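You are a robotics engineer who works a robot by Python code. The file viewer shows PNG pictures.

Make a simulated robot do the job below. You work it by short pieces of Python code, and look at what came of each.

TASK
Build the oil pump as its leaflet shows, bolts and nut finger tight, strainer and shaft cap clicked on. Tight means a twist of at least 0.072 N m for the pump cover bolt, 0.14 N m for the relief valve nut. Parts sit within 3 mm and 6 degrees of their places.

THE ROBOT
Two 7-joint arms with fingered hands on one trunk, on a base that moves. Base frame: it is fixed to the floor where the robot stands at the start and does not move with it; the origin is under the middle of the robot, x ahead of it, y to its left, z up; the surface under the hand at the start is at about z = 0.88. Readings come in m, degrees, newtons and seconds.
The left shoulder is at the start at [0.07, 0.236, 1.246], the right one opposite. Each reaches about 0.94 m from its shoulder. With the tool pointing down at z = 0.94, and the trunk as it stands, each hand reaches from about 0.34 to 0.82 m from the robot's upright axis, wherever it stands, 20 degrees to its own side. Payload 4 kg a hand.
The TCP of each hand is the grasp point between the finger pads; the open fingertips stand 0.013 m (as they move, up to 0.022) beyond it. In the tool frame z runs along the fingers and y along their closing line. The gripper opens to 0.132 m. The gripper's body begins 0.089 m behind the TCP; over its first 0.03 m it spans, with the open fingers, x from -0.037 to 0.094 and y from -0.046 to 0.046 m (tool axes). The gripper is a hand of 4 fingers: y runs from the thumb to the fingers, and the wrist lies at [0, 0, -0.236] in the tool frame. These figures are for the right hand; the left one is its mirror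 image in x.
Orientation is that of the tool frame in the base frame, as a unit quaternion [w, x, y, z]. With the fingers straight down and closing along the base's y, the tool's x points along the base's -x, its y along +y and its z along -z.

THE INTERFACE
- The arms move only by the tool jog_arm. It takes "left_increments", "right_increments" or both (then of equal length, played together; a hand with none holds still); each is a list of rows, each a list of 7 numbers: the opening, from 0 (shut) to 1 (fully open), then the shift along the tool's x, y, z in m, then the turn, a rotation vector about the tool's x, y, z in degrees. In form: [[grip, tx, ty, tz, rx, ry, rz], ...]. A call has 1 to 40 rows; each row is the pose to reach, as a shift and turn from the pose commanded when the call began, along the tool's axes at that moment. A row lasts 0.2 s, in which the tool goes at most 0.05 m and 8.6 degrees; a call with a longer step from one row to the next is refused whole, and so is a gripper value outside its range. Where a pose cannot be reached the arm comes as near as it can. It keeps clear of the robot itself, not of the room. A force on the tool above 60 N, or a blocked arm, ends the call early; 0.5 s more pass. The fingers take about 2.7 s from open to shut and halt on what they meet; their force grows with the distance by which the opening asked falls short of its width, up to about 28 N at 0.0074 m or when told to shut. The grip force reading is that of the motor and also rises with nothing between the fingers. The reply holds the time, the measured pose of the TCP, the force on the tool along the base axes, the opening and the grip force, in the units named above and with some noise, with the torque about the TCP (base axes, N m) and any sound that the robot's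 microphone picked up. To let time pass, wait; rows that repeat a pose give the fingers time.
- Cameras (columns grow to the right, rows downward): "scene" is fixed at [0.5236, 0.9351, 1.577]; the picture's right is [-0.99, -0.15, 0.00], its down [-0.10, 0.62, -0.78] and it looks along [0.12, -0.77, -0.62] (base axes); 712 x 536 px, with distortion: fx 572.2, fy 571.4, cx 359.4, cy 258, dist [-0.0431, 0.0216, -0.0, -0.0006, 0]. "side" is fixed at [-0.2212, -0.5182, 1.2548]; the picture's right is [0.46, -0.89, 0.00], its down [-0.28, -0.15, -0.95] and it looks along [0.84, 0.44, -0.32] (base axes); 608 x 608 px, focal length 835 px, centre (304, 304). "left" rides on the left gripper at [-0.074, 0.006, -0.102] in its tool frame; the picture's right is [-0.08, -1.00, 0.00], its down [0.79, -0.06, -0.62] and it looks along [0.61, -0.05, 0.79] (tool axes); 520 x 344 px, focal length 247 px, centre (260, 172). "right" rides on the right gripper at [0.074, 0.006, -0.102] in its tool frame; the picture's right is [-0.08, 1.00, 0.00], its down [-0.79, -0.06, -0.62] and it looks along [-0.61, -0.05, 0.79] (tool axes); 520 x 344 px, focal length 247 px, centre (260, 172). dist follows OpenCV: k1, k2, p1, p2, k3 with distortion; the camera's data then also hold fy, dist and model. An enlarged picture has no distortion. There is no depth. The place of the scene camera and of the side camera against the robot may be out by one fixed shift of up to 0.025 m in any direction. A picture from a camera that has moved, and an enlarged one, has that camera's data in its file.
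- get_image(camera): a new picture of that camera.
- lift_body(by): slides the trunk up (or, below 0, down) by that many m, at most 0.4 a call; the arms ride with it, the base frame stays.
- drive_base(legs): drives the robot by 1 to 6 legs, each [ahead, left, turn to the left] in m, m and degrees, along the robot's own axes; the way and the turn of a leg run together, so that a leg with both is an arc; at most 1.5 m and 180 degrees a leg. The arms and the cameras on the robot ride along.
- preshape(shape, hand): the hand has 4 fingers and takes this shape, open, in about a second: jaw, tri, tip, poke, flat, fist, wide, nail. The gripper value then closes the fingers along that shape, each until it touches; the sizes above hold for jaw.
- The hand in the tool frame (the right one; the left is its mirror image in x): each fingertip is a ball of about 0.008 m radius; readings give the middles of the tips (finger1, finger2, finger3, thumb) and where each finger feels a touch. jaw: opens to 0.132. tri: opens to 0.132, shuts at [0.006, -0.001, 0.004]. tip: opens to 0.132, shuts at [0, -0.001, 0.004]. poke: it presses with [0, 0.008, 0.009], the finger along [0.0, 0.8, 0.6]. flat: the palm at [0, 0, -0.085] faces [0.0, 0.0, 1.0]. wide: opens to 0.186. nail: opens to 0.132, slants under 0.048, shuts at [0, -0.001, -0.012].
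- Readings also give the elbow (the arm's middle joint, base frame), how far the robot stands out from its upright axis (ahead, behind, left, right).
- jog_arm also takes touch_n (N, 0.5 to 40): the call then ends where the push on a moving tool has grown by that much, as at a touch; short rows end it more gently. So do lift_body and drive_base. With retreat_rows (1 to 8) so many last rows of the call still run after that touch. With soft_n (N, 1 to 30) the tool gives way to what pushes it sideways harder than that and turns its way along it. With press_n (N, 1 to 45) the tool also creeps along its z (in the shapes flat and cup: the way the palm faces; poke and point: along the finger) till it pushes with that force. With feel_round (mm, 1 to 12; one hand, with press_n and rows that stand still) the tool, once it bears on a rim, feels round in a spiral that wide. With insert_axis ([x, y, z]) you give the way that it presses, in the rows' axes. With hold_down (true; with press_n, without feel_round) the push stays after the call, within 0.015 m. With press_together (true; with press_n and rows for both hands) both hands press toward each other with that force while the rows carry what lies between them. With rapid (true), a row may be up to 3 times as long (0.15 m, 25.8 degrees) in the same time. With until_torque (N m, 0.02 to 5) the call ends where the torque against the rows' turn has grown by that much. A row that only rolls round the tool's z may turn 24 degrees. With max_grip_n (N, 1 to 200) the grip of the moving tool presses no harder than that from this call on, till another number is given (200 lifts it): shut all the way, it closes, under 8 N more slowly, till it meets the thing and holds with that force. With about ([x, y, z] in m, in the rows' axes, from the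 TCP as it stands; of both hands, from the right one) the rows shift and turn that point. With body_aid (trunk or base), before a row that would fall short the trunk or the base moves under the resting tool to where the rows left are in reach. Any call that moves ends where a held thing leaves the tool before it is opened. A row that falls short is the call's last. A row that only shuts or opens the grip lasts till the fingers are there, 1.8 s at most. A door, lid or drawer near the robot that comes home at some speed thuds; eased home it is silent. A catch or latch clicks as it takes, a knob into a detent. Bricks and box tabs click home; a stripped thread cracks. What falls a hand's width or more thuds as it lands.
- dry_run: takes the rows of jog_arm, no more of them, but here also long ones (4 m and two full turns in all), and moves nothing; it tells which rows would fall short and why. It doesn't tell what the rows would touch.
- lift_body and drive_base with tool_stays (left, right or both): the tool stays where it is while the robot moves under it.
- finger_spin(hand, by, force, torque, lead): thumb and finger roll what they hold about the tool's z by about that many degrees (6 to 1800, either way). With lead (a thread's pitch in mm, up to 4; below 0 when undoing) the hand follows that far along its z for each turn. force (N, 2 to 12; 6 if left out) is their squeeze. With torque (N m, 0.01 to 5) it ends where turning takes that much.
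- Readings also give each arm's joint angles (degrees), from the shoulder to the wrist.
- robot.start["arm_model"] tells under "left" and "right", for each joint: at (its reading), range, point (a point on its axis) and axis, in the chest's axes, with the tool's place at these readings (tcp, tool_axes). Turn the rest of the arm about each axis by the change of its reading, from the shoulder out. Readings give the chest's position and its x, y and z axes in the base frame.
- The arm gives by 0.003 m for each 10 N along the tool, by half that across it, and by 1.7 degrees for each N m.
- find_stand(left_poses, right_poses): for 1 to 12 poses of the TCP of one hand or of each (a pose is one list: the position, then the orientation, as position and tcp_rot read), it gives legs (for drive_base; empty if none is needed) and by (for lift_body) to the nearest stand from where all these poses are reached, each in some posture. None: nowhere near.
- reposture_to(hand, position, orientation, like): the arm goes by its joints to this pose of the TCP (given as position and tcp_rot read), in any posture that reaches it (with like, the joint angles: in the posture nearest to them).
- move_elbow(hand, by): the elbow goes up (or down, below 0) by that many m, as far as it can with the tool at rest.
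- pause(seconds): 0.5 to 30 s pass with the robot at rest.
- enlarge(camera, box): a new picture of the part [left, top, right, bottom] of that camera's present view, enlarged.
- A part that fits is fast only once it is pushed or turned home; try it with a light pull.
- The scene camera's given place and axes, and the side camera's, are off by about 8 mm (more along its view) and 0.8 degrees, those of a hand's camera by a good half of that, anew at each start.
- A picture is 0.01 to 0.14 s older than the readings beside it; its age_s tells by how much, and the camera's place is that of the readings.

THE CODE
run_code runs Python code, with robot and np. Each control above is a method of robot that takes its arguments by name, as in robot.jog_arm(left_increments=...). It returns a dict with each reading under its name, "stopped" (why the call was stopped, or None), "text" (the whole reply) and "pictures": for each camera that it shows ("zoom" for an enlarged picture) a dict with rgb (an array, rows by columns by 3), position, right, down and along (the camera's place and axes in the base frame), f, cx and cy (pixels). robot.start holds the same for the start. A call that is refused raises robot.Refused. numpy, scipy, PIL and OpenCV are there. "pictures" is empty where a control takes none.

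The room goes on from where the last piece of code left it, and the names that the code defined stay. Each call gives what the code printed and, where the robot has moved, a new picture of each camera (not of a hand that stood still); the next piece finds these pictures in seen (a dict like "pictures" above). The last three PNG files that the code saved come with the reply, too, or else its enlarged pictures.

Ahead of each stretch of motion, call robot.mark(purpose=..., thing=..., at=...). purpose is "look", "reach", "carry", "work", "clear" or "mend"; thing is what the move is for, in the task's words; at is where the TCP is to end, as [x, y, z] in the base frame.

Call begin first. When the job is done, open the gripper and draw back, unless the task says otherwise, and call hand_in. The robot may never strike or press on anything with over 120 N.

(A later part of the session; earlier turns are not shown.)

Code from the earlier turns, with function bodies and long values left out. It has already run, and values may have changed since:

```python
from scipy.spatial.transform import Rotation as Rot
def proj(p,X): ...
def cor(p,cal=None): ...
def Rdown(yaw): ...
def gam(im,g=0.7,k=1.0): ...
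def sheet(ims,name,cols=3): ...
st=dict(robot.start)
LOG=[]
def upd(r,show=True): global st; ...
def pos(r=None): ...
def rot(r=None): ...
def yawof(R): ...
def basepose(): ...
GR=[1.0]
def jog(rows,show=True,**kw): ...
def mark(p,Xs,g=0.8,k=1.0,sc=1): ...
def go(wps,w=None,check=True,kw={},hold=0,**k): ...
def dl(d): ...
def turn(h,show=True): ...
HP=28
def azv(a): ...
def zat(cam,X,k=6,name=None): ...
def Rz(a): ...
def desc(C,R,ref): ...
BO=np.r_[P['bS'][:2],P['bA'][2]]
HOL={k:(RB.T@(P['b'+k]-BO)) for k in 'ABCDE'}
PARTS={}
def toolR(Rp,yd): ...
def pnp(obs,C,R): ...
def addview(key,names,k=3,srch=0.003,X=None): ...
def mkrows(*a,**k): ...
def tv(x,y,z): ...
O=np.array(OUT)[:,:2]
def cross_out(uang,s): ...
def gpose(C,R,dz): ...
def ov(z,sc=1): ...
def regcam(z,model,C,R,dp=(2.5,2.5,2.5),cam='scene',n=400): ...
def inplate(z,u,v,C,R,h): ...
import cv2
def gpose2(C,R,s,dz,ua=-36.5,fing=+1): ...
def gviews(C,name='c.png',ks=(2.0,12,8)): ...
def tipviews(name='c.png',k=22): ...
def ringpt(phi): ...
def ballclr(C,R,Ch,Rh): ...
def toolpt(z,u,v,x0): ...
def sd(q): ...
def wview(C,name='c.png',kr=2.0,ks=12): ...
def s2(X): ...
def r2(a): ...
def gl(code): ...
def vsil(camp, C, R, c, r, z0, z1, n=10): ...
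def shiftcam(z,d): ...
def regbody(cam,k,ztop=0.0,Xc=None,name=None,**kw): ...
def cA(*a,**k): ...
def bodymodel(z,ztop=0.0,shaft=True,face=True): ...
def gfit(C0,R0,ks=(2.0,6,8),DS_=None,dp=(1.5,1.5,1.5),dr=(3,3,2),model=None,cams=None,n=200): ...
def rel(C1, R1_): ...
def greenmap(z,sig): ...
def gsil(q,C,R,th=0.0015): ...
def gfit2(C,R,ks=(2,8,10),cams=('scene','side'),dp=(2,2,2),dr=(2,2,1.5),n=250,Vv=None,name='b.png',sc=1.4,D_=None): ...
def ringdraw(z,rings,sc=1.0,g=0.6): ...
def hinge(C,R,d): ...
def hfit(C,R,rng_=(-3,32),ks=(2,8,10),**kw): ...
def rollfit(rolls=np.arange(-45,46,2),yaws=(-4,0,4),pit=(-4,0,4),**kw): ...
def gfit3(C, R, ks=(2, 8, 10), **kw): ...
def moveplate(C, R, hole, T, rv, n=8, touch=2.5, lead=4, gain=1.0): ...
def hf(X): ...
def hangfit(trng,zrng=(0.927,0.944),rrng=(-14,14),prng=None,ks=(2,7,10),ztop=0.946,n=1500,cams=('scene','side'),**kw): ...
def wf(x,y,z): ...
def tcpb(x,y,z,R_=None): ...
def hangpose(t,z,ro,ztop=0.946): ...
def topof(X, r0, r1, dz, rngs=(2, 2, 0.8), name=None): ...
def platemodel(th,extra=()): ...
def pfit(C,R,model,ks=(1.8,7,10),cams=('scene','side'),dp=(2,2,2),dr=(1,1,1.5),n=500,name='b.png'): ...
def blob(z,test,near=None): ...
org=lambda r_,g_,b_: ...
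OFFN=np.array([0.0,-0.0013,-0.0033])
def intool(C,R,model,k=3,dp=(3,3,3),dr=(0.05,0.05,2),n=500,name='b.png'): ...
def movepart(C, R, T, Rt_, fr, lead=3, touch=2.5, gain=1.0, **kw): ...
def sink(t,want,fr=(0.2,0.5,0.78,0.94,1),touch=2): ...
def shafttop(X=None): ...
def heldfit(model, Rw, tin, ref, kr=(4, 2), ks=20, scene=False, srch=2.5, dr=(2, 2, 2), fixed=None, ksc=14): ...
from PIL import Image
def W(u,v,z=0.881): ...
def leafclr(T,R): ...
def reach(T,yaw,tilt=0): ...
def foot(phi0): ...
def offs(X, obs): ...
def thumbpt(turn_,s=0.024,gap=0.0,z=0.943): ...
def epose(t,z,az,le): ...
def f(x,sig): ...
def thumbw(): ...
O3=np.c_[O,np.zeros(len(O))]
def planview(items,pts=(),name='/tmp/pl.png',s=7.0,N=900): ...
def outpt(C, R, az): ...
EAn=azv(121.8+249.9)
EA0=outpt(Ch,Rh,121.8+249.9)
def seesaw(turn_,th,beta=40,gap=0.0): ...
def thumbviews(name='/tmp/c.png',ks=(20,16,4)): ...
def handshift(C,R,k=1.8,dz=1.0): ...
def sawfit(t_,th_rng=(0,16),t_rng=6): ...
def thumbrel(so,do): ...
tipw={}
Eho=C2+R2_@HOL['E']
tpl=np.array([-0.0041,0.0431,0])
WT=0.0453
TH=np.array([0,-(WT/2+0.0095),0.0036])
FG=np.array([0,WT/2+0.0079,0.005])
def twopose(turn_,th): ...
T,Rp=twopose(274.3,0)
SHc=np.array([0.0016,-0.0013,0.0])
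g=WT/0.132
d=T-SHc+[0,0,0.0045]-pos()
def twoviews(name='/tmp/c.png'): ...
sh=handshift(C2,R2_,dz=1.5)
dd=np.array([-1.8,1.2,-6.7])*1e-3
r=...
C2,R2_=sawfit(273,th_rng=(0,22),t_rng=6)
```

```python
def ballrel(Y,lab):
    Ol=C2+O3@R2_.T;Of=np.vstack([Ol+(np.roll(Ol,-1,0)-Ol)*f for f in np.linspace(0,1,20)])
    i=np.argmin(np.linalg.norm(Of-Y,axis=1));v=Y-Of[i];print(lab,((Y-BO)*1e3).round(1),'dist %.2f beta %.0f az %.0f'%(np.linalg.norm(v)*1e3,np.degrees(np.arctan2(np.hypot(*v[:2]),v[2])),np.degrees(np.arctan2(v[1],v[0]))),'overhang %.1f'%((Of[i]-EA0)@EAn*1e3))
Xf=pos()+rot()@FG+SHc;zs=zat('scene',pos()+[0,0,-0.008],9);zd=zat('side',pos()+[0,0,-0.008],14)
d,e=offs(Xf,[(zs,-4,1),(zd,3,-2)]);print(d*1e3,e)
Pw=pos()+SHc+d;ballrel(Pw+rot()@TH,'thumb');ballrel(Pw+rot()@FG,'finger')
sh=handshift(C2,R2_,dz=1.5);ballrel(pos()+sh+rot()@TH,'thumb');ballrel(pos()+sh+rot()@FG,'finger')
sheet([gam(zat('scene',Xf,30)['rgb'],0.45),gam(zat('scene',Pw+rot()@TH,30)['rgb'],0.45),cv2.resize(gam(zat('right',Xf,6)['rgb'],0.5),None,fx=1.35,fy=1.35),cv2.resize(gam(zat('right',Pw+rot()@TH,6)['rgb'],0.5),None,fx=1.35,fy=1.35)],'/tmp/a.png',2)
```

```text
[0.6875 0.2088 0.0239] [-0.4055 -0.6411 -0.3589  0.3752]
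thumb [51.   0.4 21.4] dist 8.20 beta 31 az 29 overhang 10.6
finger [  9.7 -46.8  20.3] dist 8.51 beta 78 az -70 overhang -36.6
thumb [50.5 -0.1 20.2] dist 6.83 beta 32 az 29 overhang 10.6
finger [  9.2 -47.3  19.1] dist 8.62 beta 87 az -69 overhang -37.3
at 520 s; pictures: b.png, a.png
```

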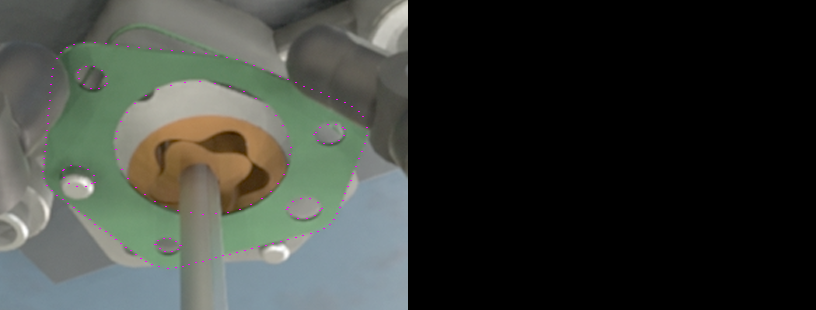

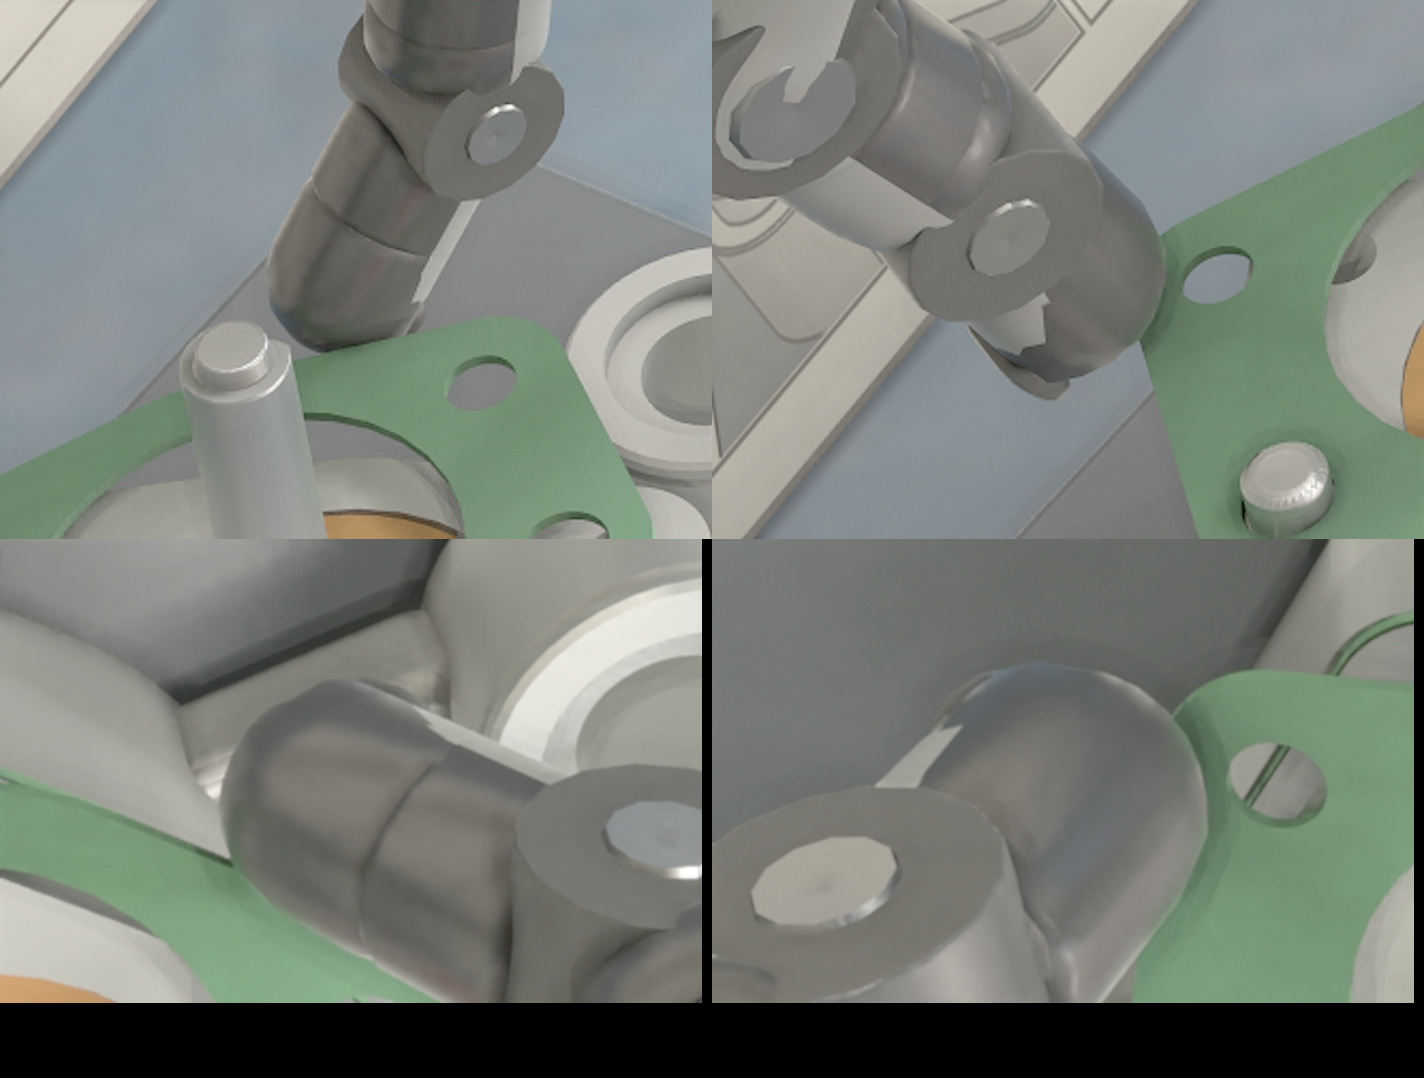

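```python
def swingrows(Pw,steps,Ew):
    rows=[]
    for a_,z_ in steps:
        T=Ew+Rz(-a_)@(Pw-Ew)+[0,0,z_*1e-3];rows.append([GR[0]]+dl(T-Pw)+[0,0,float(a_)])
    return rows
Ew=np.r_[(C2+R2_@HOL['E'])[:2],0]
r=jog(swingrows(Pw,[(0.3,-0.3),(1.2,-0.4),(2.6,-0.35),(4.2,-0.25),(6,-0.1),(7.8,0.05),(9.5,0.25),(11,0.5),(12.3,0.7),(13,0.8)],Ew),touch_n=2)
C2,R2_=sawfit(263,th_rng=(0,22),t_rng=9);twoviews()
```

```text
t 522.5 p [0.8039 0.4259 0.9522] yaw 126.0 tilt [ 0.25 -0.26] F [0.7, -0.3, -0.5] w 0.0452 gf 0.1 | stop: None
    ["right joints allow a turn about the tool's z of: [230.0, -150.0]"]
coarse [260.3   9.6]
at [ 4.42 -2.35 21.18] lean 9.9 toward 12 turn 259.9
S upright minus hole: tool [-6.5  -0.92] dist 6.57 plate z there 0.9479
E upright minus hole: tool [-0.19 -0.32] dist 0.38 plate z there 0.9432
C upright minus hole: tool [-9.06 -1.69] dist 9.22 plate z there 0.9531
{'A': np.float64(0.9423), 'B': np.float64(0.9518), 'C': np.float64(0.9527), 'D': np.float64(0.9482), 'E': np.float64(0.9432)}
at 523 s; pictures: scene, right, side, b.png, c.png
```

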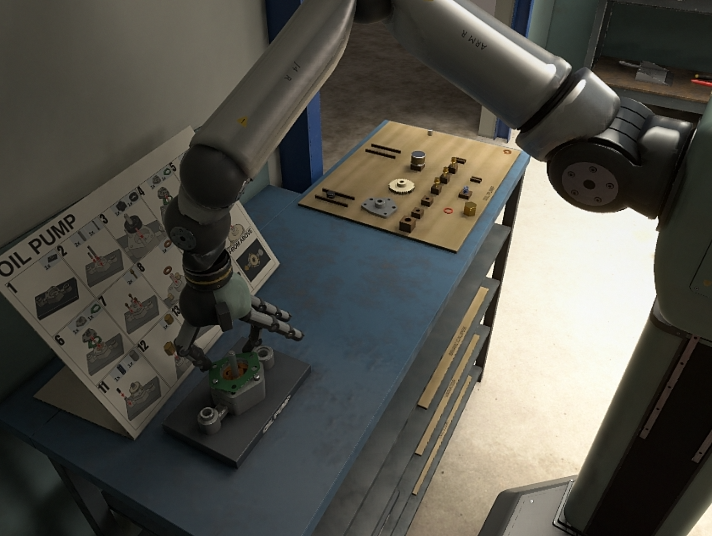

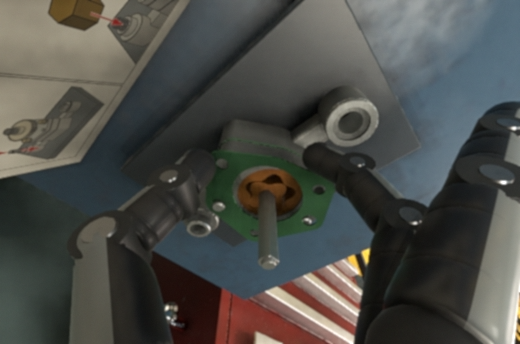

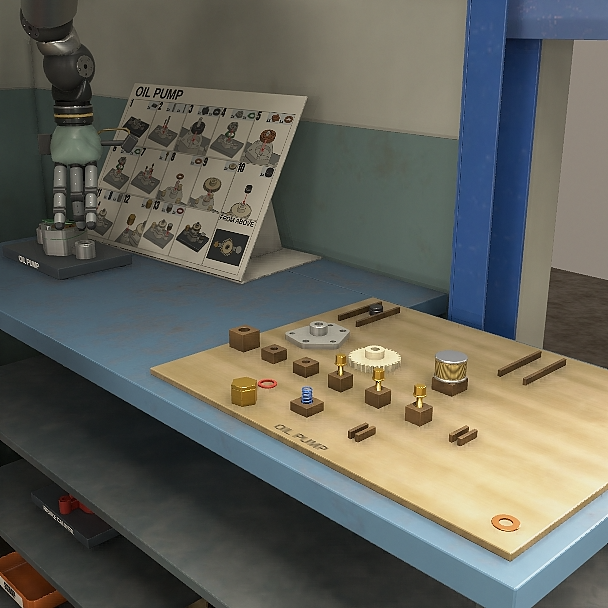

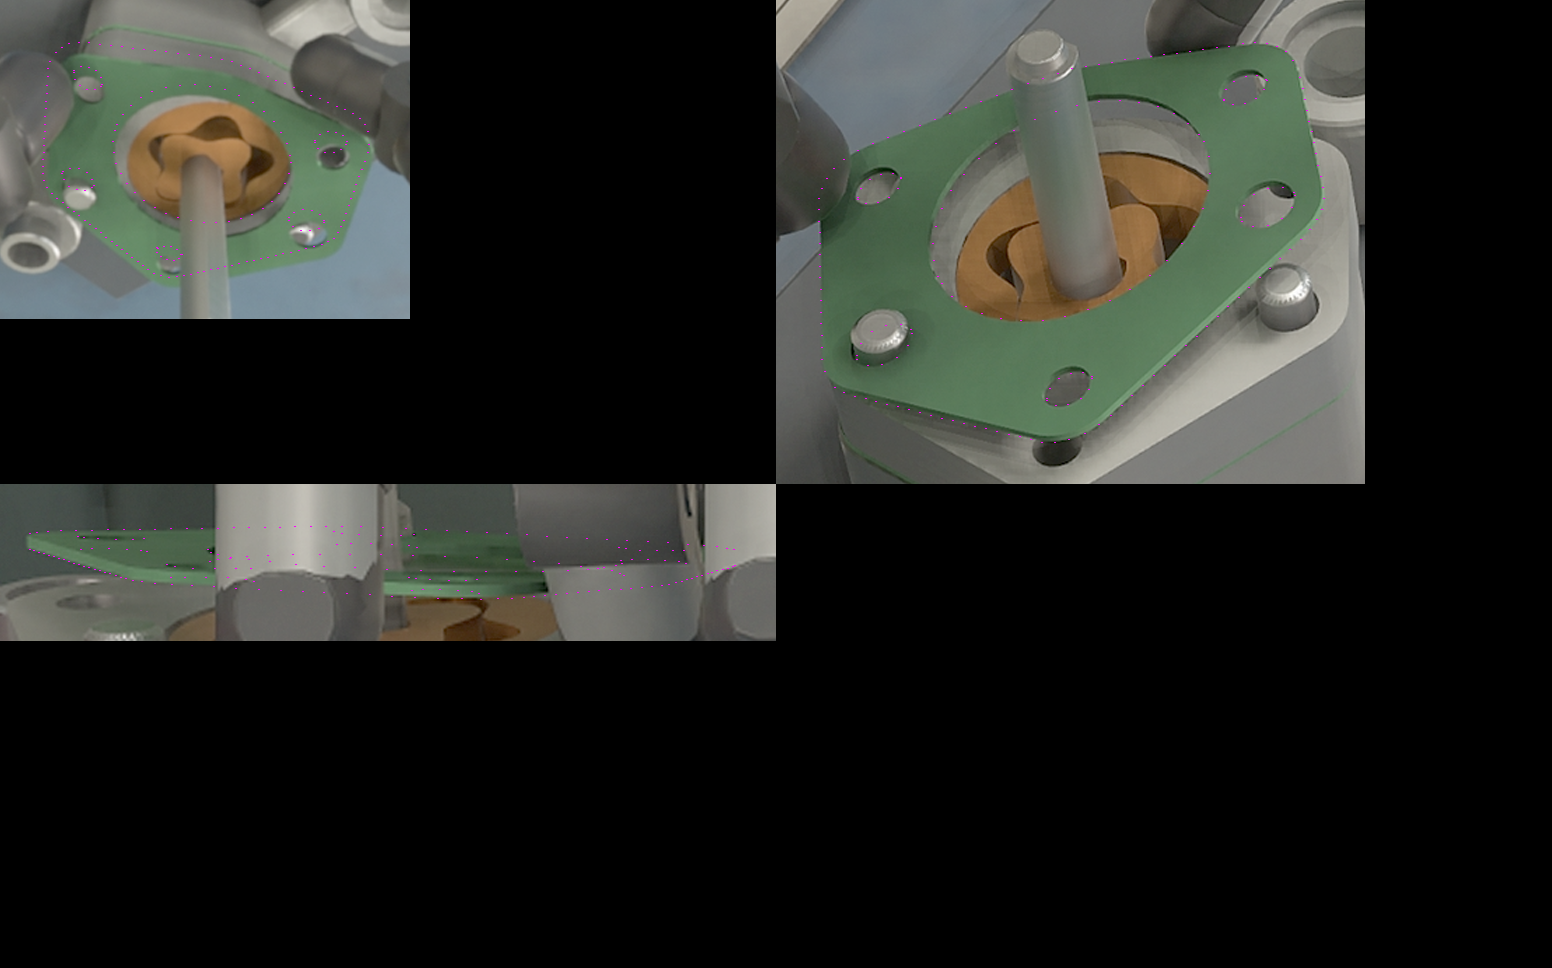

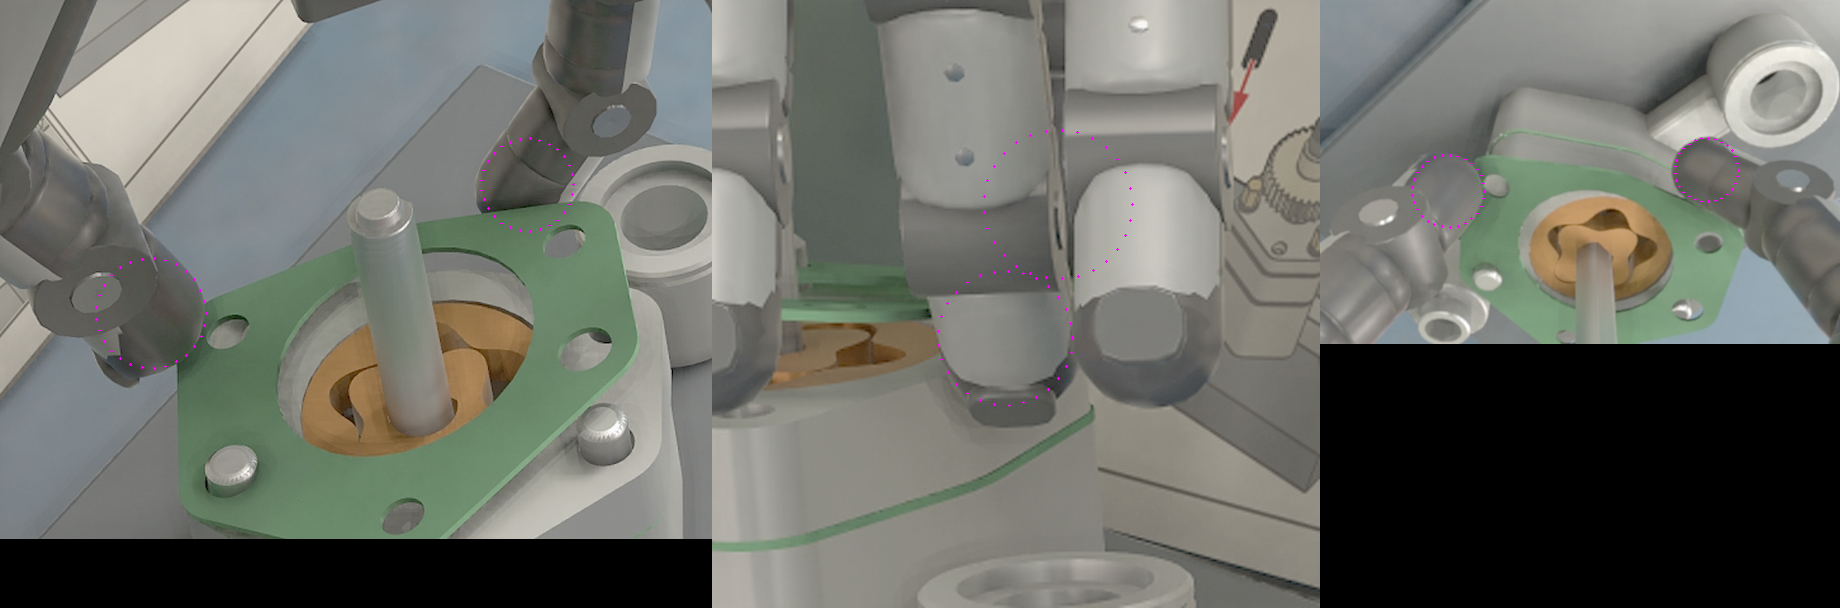

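```python
Pw=pos()+SHc+[0.0004,0.0002,-0.0004];Ew=np.r_[(C2+R2_@HOL['E'])[:2],0];R0=rot();Fw=Pw+R0@FG;rows=[]
for a_,zf,tl in [(0.6,0.1,0),(1.8,0.3,0),(3.2,0.4,0.3),(4.6,0.2,1.0),(5.9,-0.2,2.0),(7.0,-0.6,3.0),(7.9,-0.8,3.6),(8.5,-0.9,3.9),(9.0,-0.9,4),(9.5,-0.9,4)]:
    R1=Rz(-a_)@R0@Rot.from_euler('x',tl,degrees=True).as_matrix();T=Ew+Rz(-a_)@(Fw-Ew)+[0,0,zf*1e-3]-R1@FG
    rows.append([GR[0]]+dl(T-Pw)+[float(v) for v in np.degrees(Rot.from_matrix(R0.T@R1).as_rotvec())])
print('thumb rise',((T+R1@TH)-(Pw+R0@TH))[2]*1e3)
r=jog(rows,touch_n=2)
C2,R2_=sawfit(252,th_rng=(0,9),t_rng=5);twoviews()
```

```text
thumb rise 3.4699972996604656
t 525.5 p [0.7962 0.4268 0.9544] yaw 116.8 tilt [3.51 1.33] F [-1.2, -0.3, 1.2] w 0.0452 gf 0.1 | stop: None
    ["right joints allow a turn about the tool's z of: [210.0, -150.0]"]
coarse [250.5   0. ]
at [-0.73 -0.19 15.68] lean 0.1 toward -39 turn 250.3
S upright minus hole: tool [-1.13 -2.24] dist 2.51 plate z there 0.9419
E upright minus hole: tool [ 0.01 -0.57] dist 0.57 plate z there 0.9419
C upright minus hole: tool [ 0.71 -0.45] dist 0.84 plate z there 0.9419
{'A': np.float64(0.9419), 'B': np.float64(0.9419), 'C': np.float64(0.9419), 'D': np.float64(0.9419), 'E': np.float64(0.9419)}
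at 525 s; pictures: scene, right, side, b.png, c.png
```

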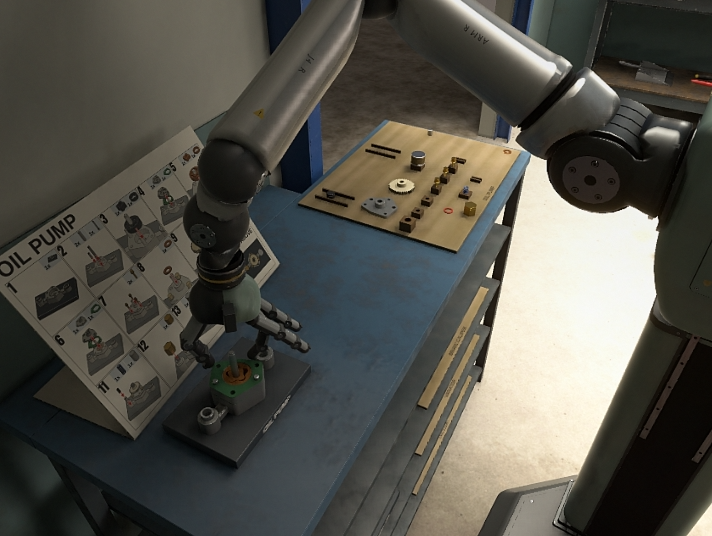

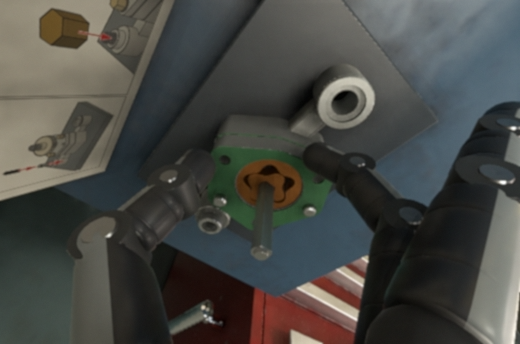

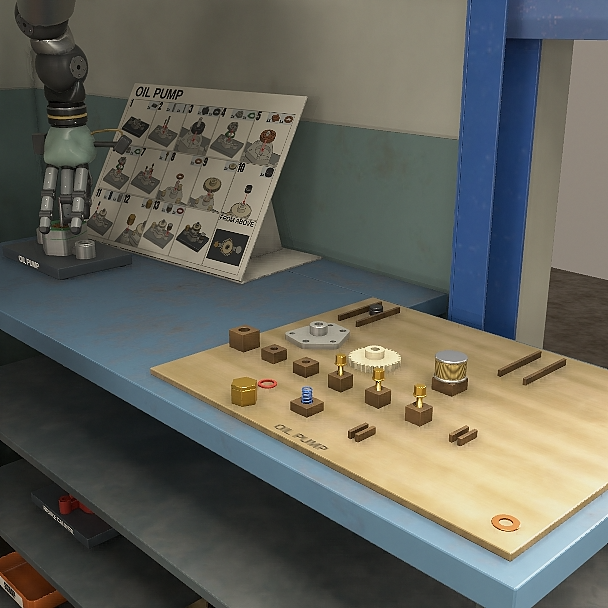

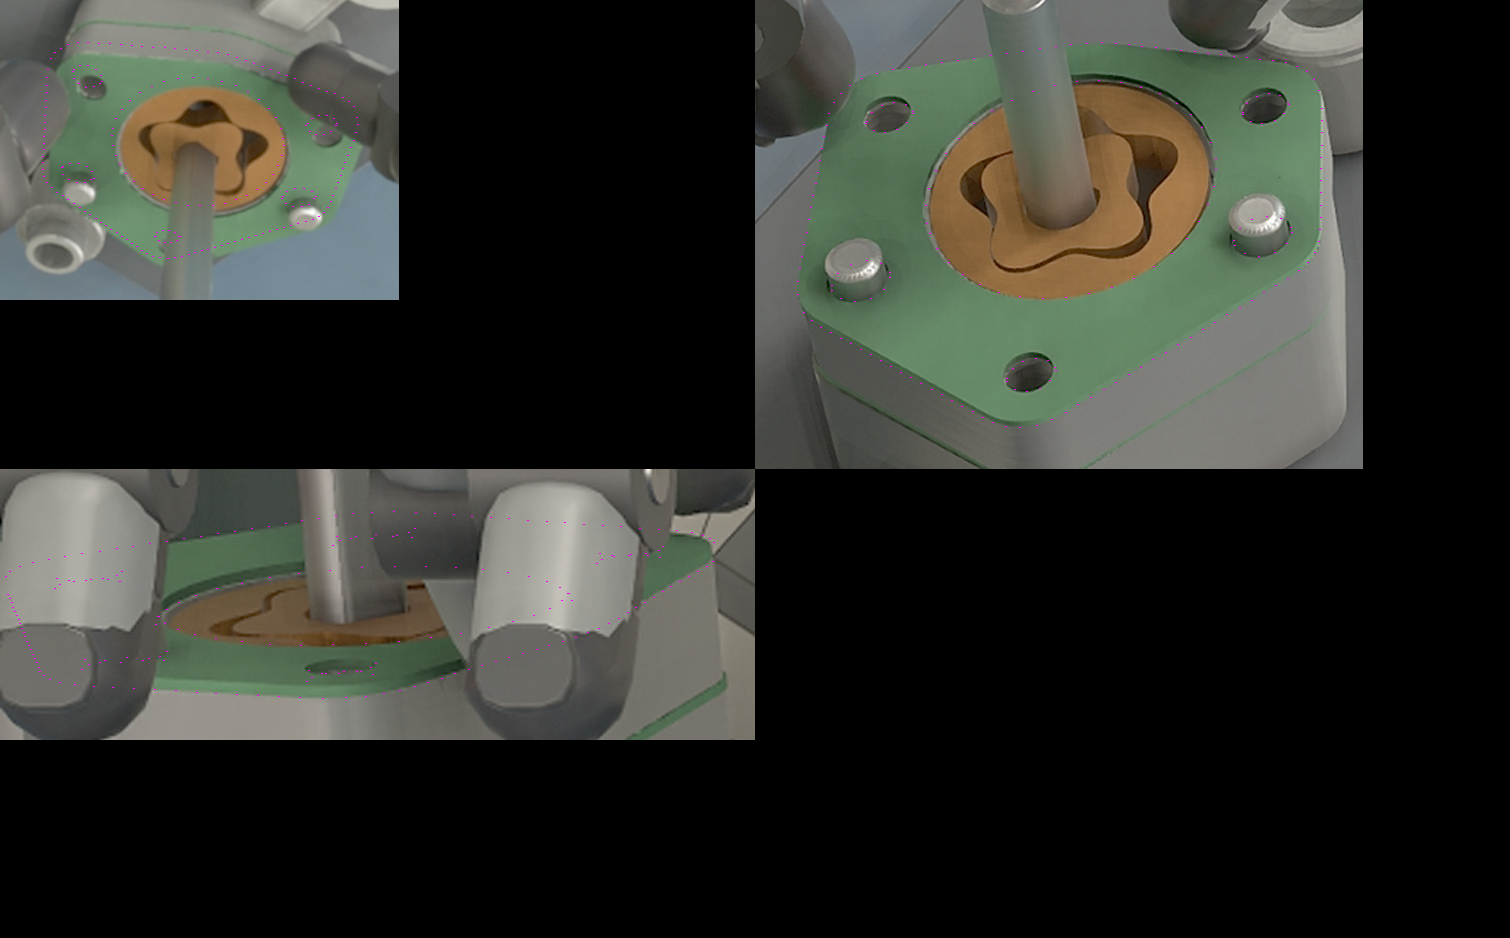

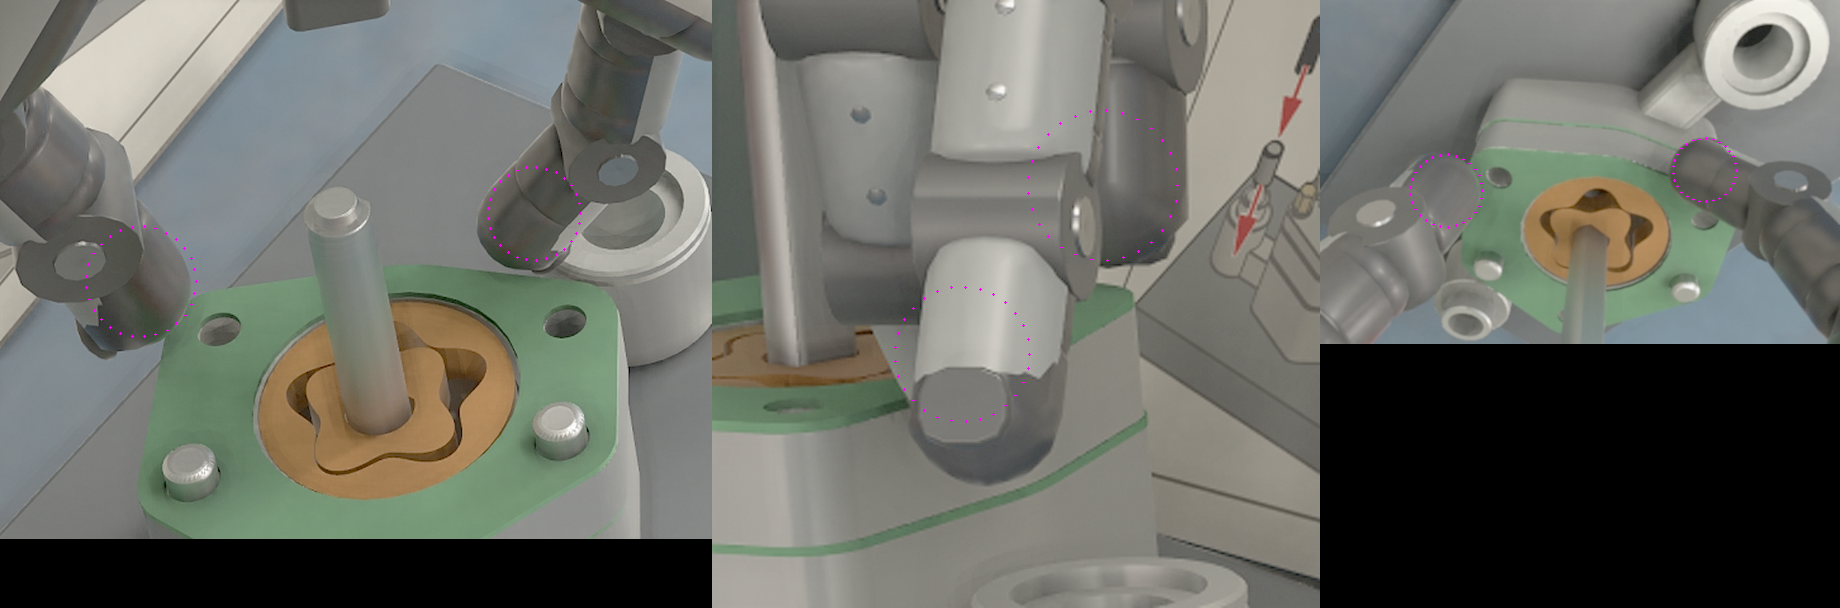

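```python
CG2,RG2=C2.copy(),R2_.copy()
robot.mark(purpose='clear',thing='second gasket',at=[0.727,0.29,1.0])
b=basepose();via=np.r_[b[:2]+azv(-5)[:2]*0.635,1.005];p0=pos()
r=go([p0+[0.003,-0.004,0.065],via],yaw=185,rspan=(0.25,1),acc=0.01,rnd=0.03)
robot.mark(purpose='reach',thing='pump cover',at=[0.6456,-0.0824,0.893])
r=turn(HP)
print(PARTS['c'])
mC=platemodel(0.0075)[:2]+[cA(0.0034,0,HOL[k][:2],12) for k in 'ABD']+[cA(0.0044,0,HOL[k][:2],12) for k in 'CE']
Cc,Rc=pfit(np.array([0.6456,-0.0824,0.8957]),Rz(28.5),mC,ks=(1.8,10,7),dp=(2,2,0.8),dr=(0.2,0.2,2));desc(Cc,Rc,np.array([0.6456,-0.0824,0.8957]))
zs=zat('scene',Cc,14);zd=zat('side',Cc,10)
sheet([ringdraw(z,[(Cc+[0,0,0.0123],0.01,(255,0,255)),(Cc+[0,0,0.0123],0.0054,(255,0,255)),(Cc,0.01,(255,255,0))]) for z in(zs,zd)],'/tmp/a.png',2)
```

```text
t 528.7 p [0.7193 0.2798 1.0033] yaw -175.2 tilt [0.11 0.12] F [-0.5, 0.6, -0.5] w 0.0452 gf 0.0 | stop: None
    ["right joints allow a turn about the tool's z of: [290.0, -60.0]"]
t 531.0 p [ 0.557  -0.0911  1.0032] yaw 147.5 tilt [0.25 0.05] F [0.4, 0.1, 0.4] w 0.0452 gf 0.0 | stop: None
(array([ 0.6456, -0.0824,  0.8957]), array([[ 0.8791, -0.4765, -0.0002],
       [ 0.4765,  0.8791,  0.0001],
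       [ 0.0001, -0.0001,  1.    ]]))
at [ 0.18 -0.14 -0.07] lean 0.0 toward 45 turn 28.4
at 531 s; pictures: scene, right, left, side, b.png, a.png
```

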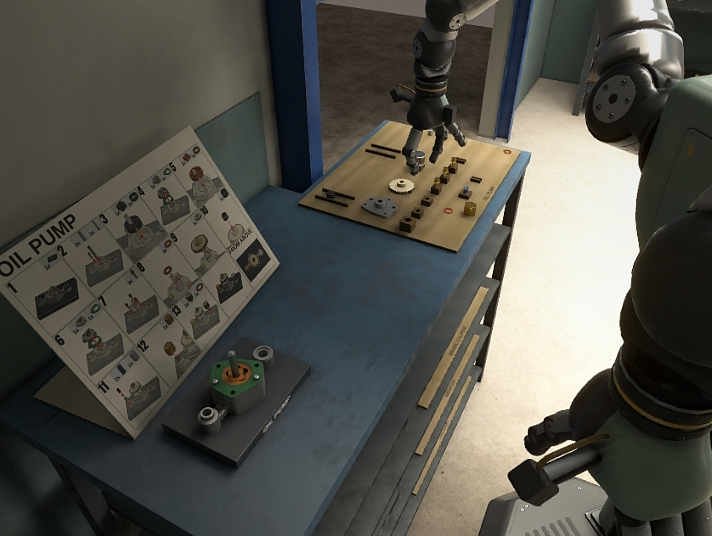

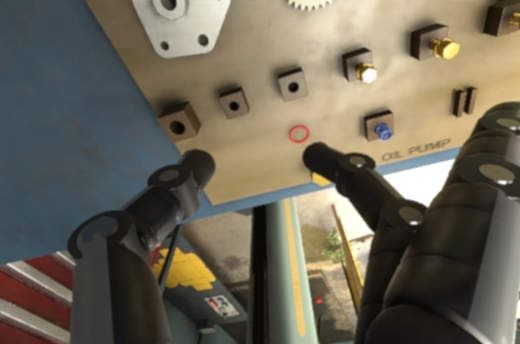

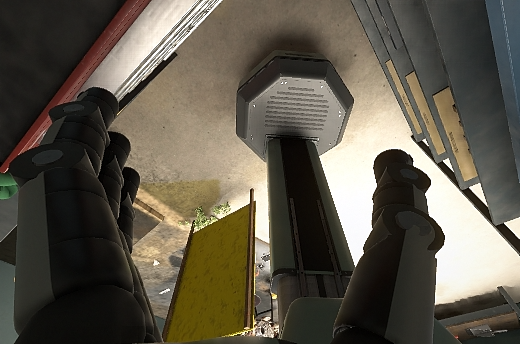

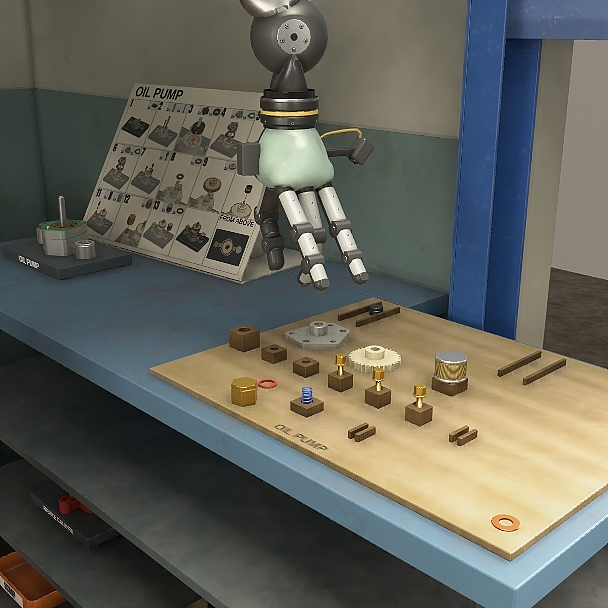

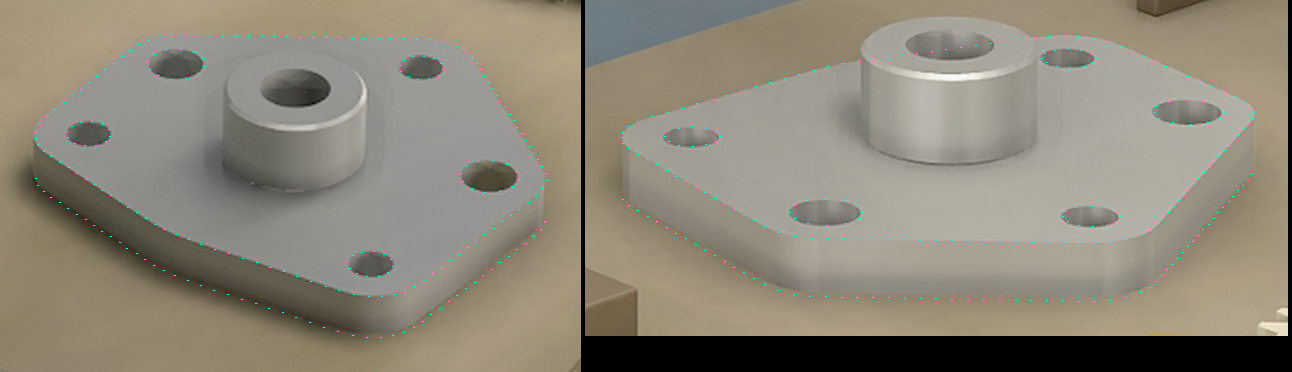

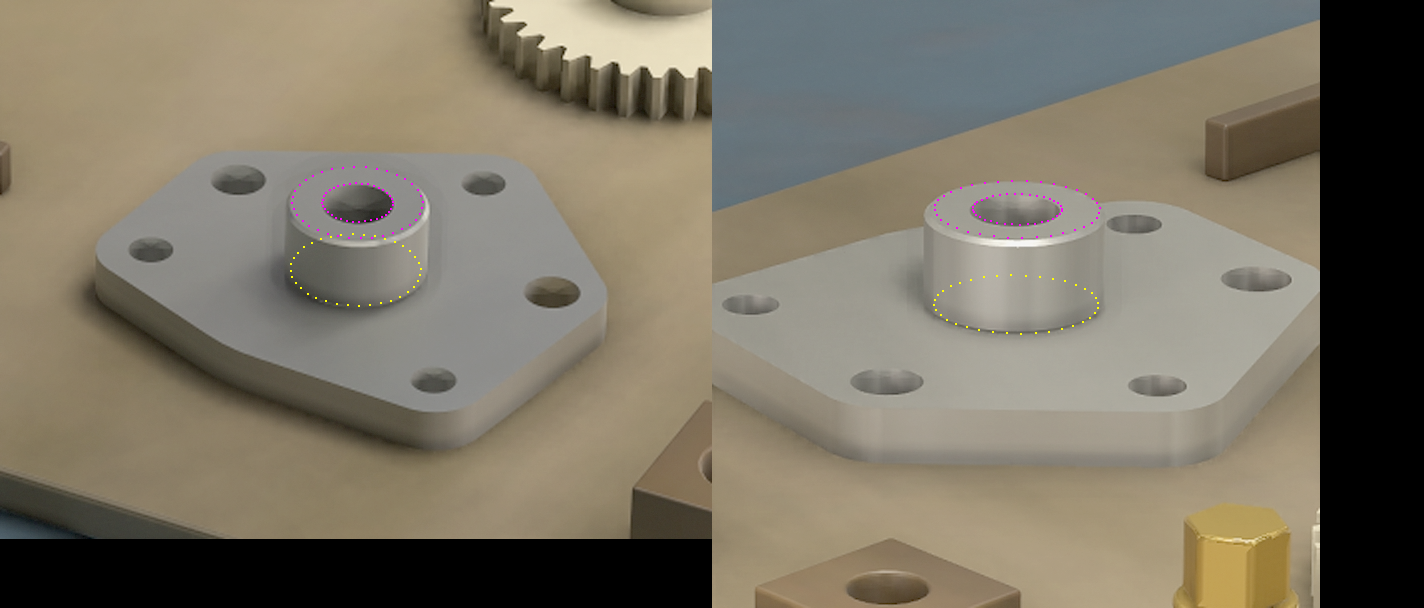

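```python
mC=platemodel(0.007)[:2]+[cA(0.0034,0,HOL[k][:2],12) for k in 'ABD']+[cA(0.0044,0,HOL[k][:2],12) for k in 'CE']+[cA(0.0055,0.012,(0,0),20),cA(0.0102,0.012,(0,0),24)]
r=robot.preshape(shape='nail',hand='right');upd(r);GR[0]=min(1,st['right_grip_width']/0.132)
Rk=Rdown(228);T=np.r_[(Cc-[0.003,-0.0015,0]-Rk@OFFN)[:2],0.9035]
r=go([np.r_[T[:2]+[-0.006,0],0.965],T],w=0.033,yaw=228,rspan=(0,0.72),gspan=(0,0.5),acc=0.007,rnd=0.035)
t,C1,R1_=intool(Cc-[0.003,-0.0015,0],Rc,mC,k=2.2,dp=(4,4,1.5))
Vv=gviews(Cc+[0,0,0.006],ks=(3,14,9))
```

```text
t 531.9 p [ 0.5573 -0.0913  1.0029] yaw 147.6 tilt [0.25 0.05] F [0.3, -0.5, 0.3] w 0.1314 gf 0.1 | stop: None
t 536.0 p [ 0.6432 -0.0806  0.9038] yaw -132.1 tilt [0.16 0.2 ] F [-0.4, -0.2, 0.2] w 0.0331 gf 0.1 | stop: None
    ["right joints allow a turn about the tool's z of: [360.0, -10.0]"]
in tool [0.78 0.75 7.23] vs given [1.3  1.06 0.95] at [0. 0. 0.] lean 0.2 toward 83 turn 28.2
at 536 s; pictures: scene, right, side, b.png, c.png
```

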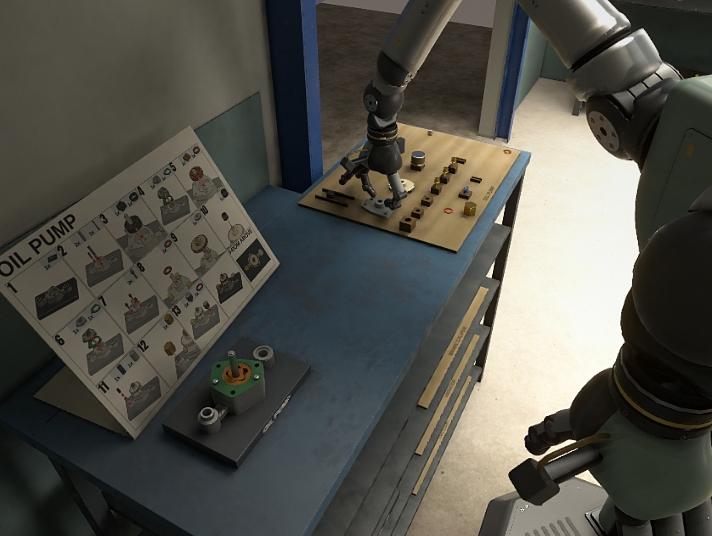

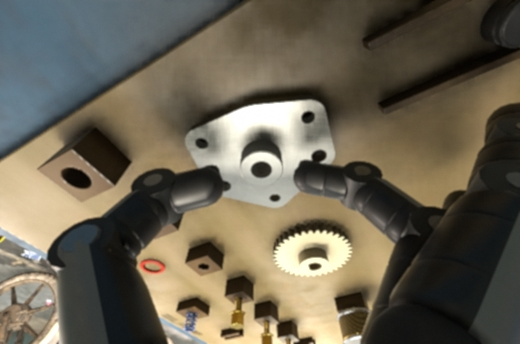

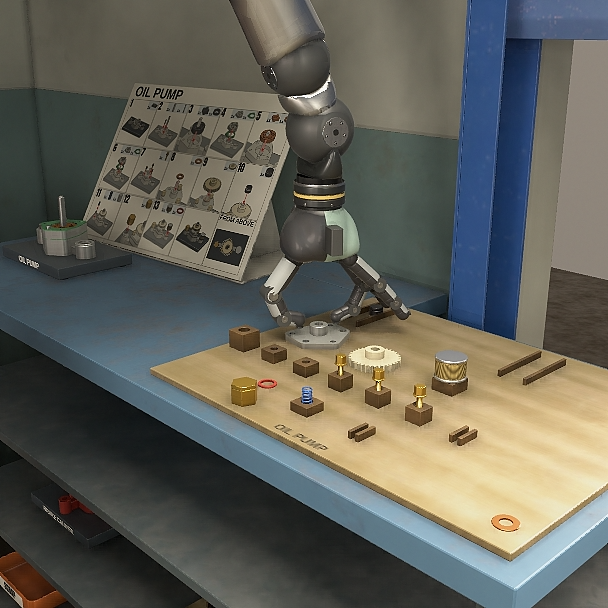

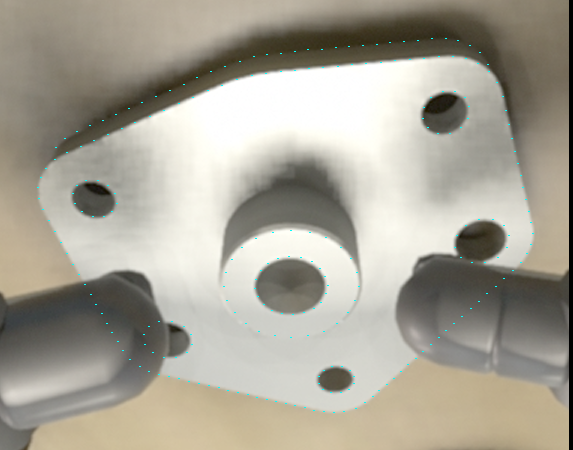

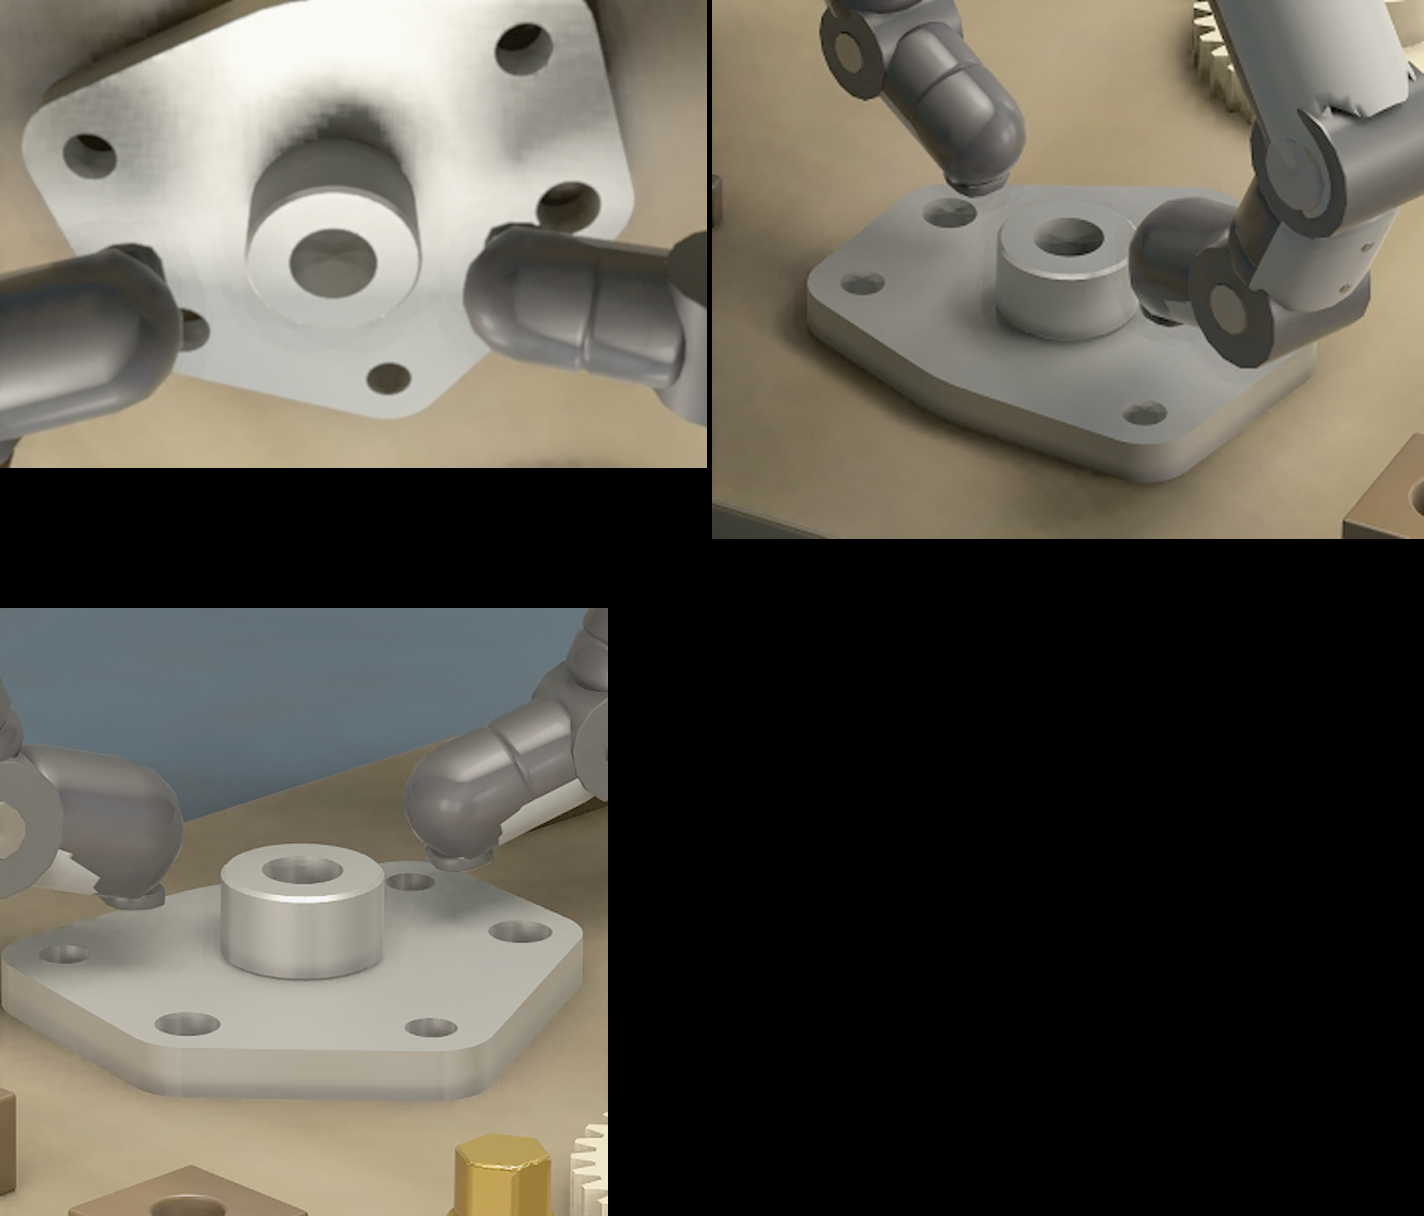

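```python
r=sink(t,(0.1,-0.4,-2.6),touch=2)
t,C1,R1_=intool(C1,R1_,mC,k=2.2,dp=(2,2,1.5))
Vv=gviews(Cc+[0,0,0.006],ks=(3,14,9))
```

```text
t 537.5 p [ 0.6455 -0.0801  0.895 ] yaw -132.2 tilt [0.16 0.2 ] F [-0.6, -0.2, 0.4] w 0.0331 gf 0.1 | stop: None
    ["right joints allow a turn about the tool's z of: [360.0, -10.0]"]
in tool [-0.42  0.15 -2.26] vs given [0.97 0.3  0.68] at [0. 0. 0.] lean 0.2 toward 110 turn 28.6
at 537 s; pictures: scene, right, side, b.png, c.png
```

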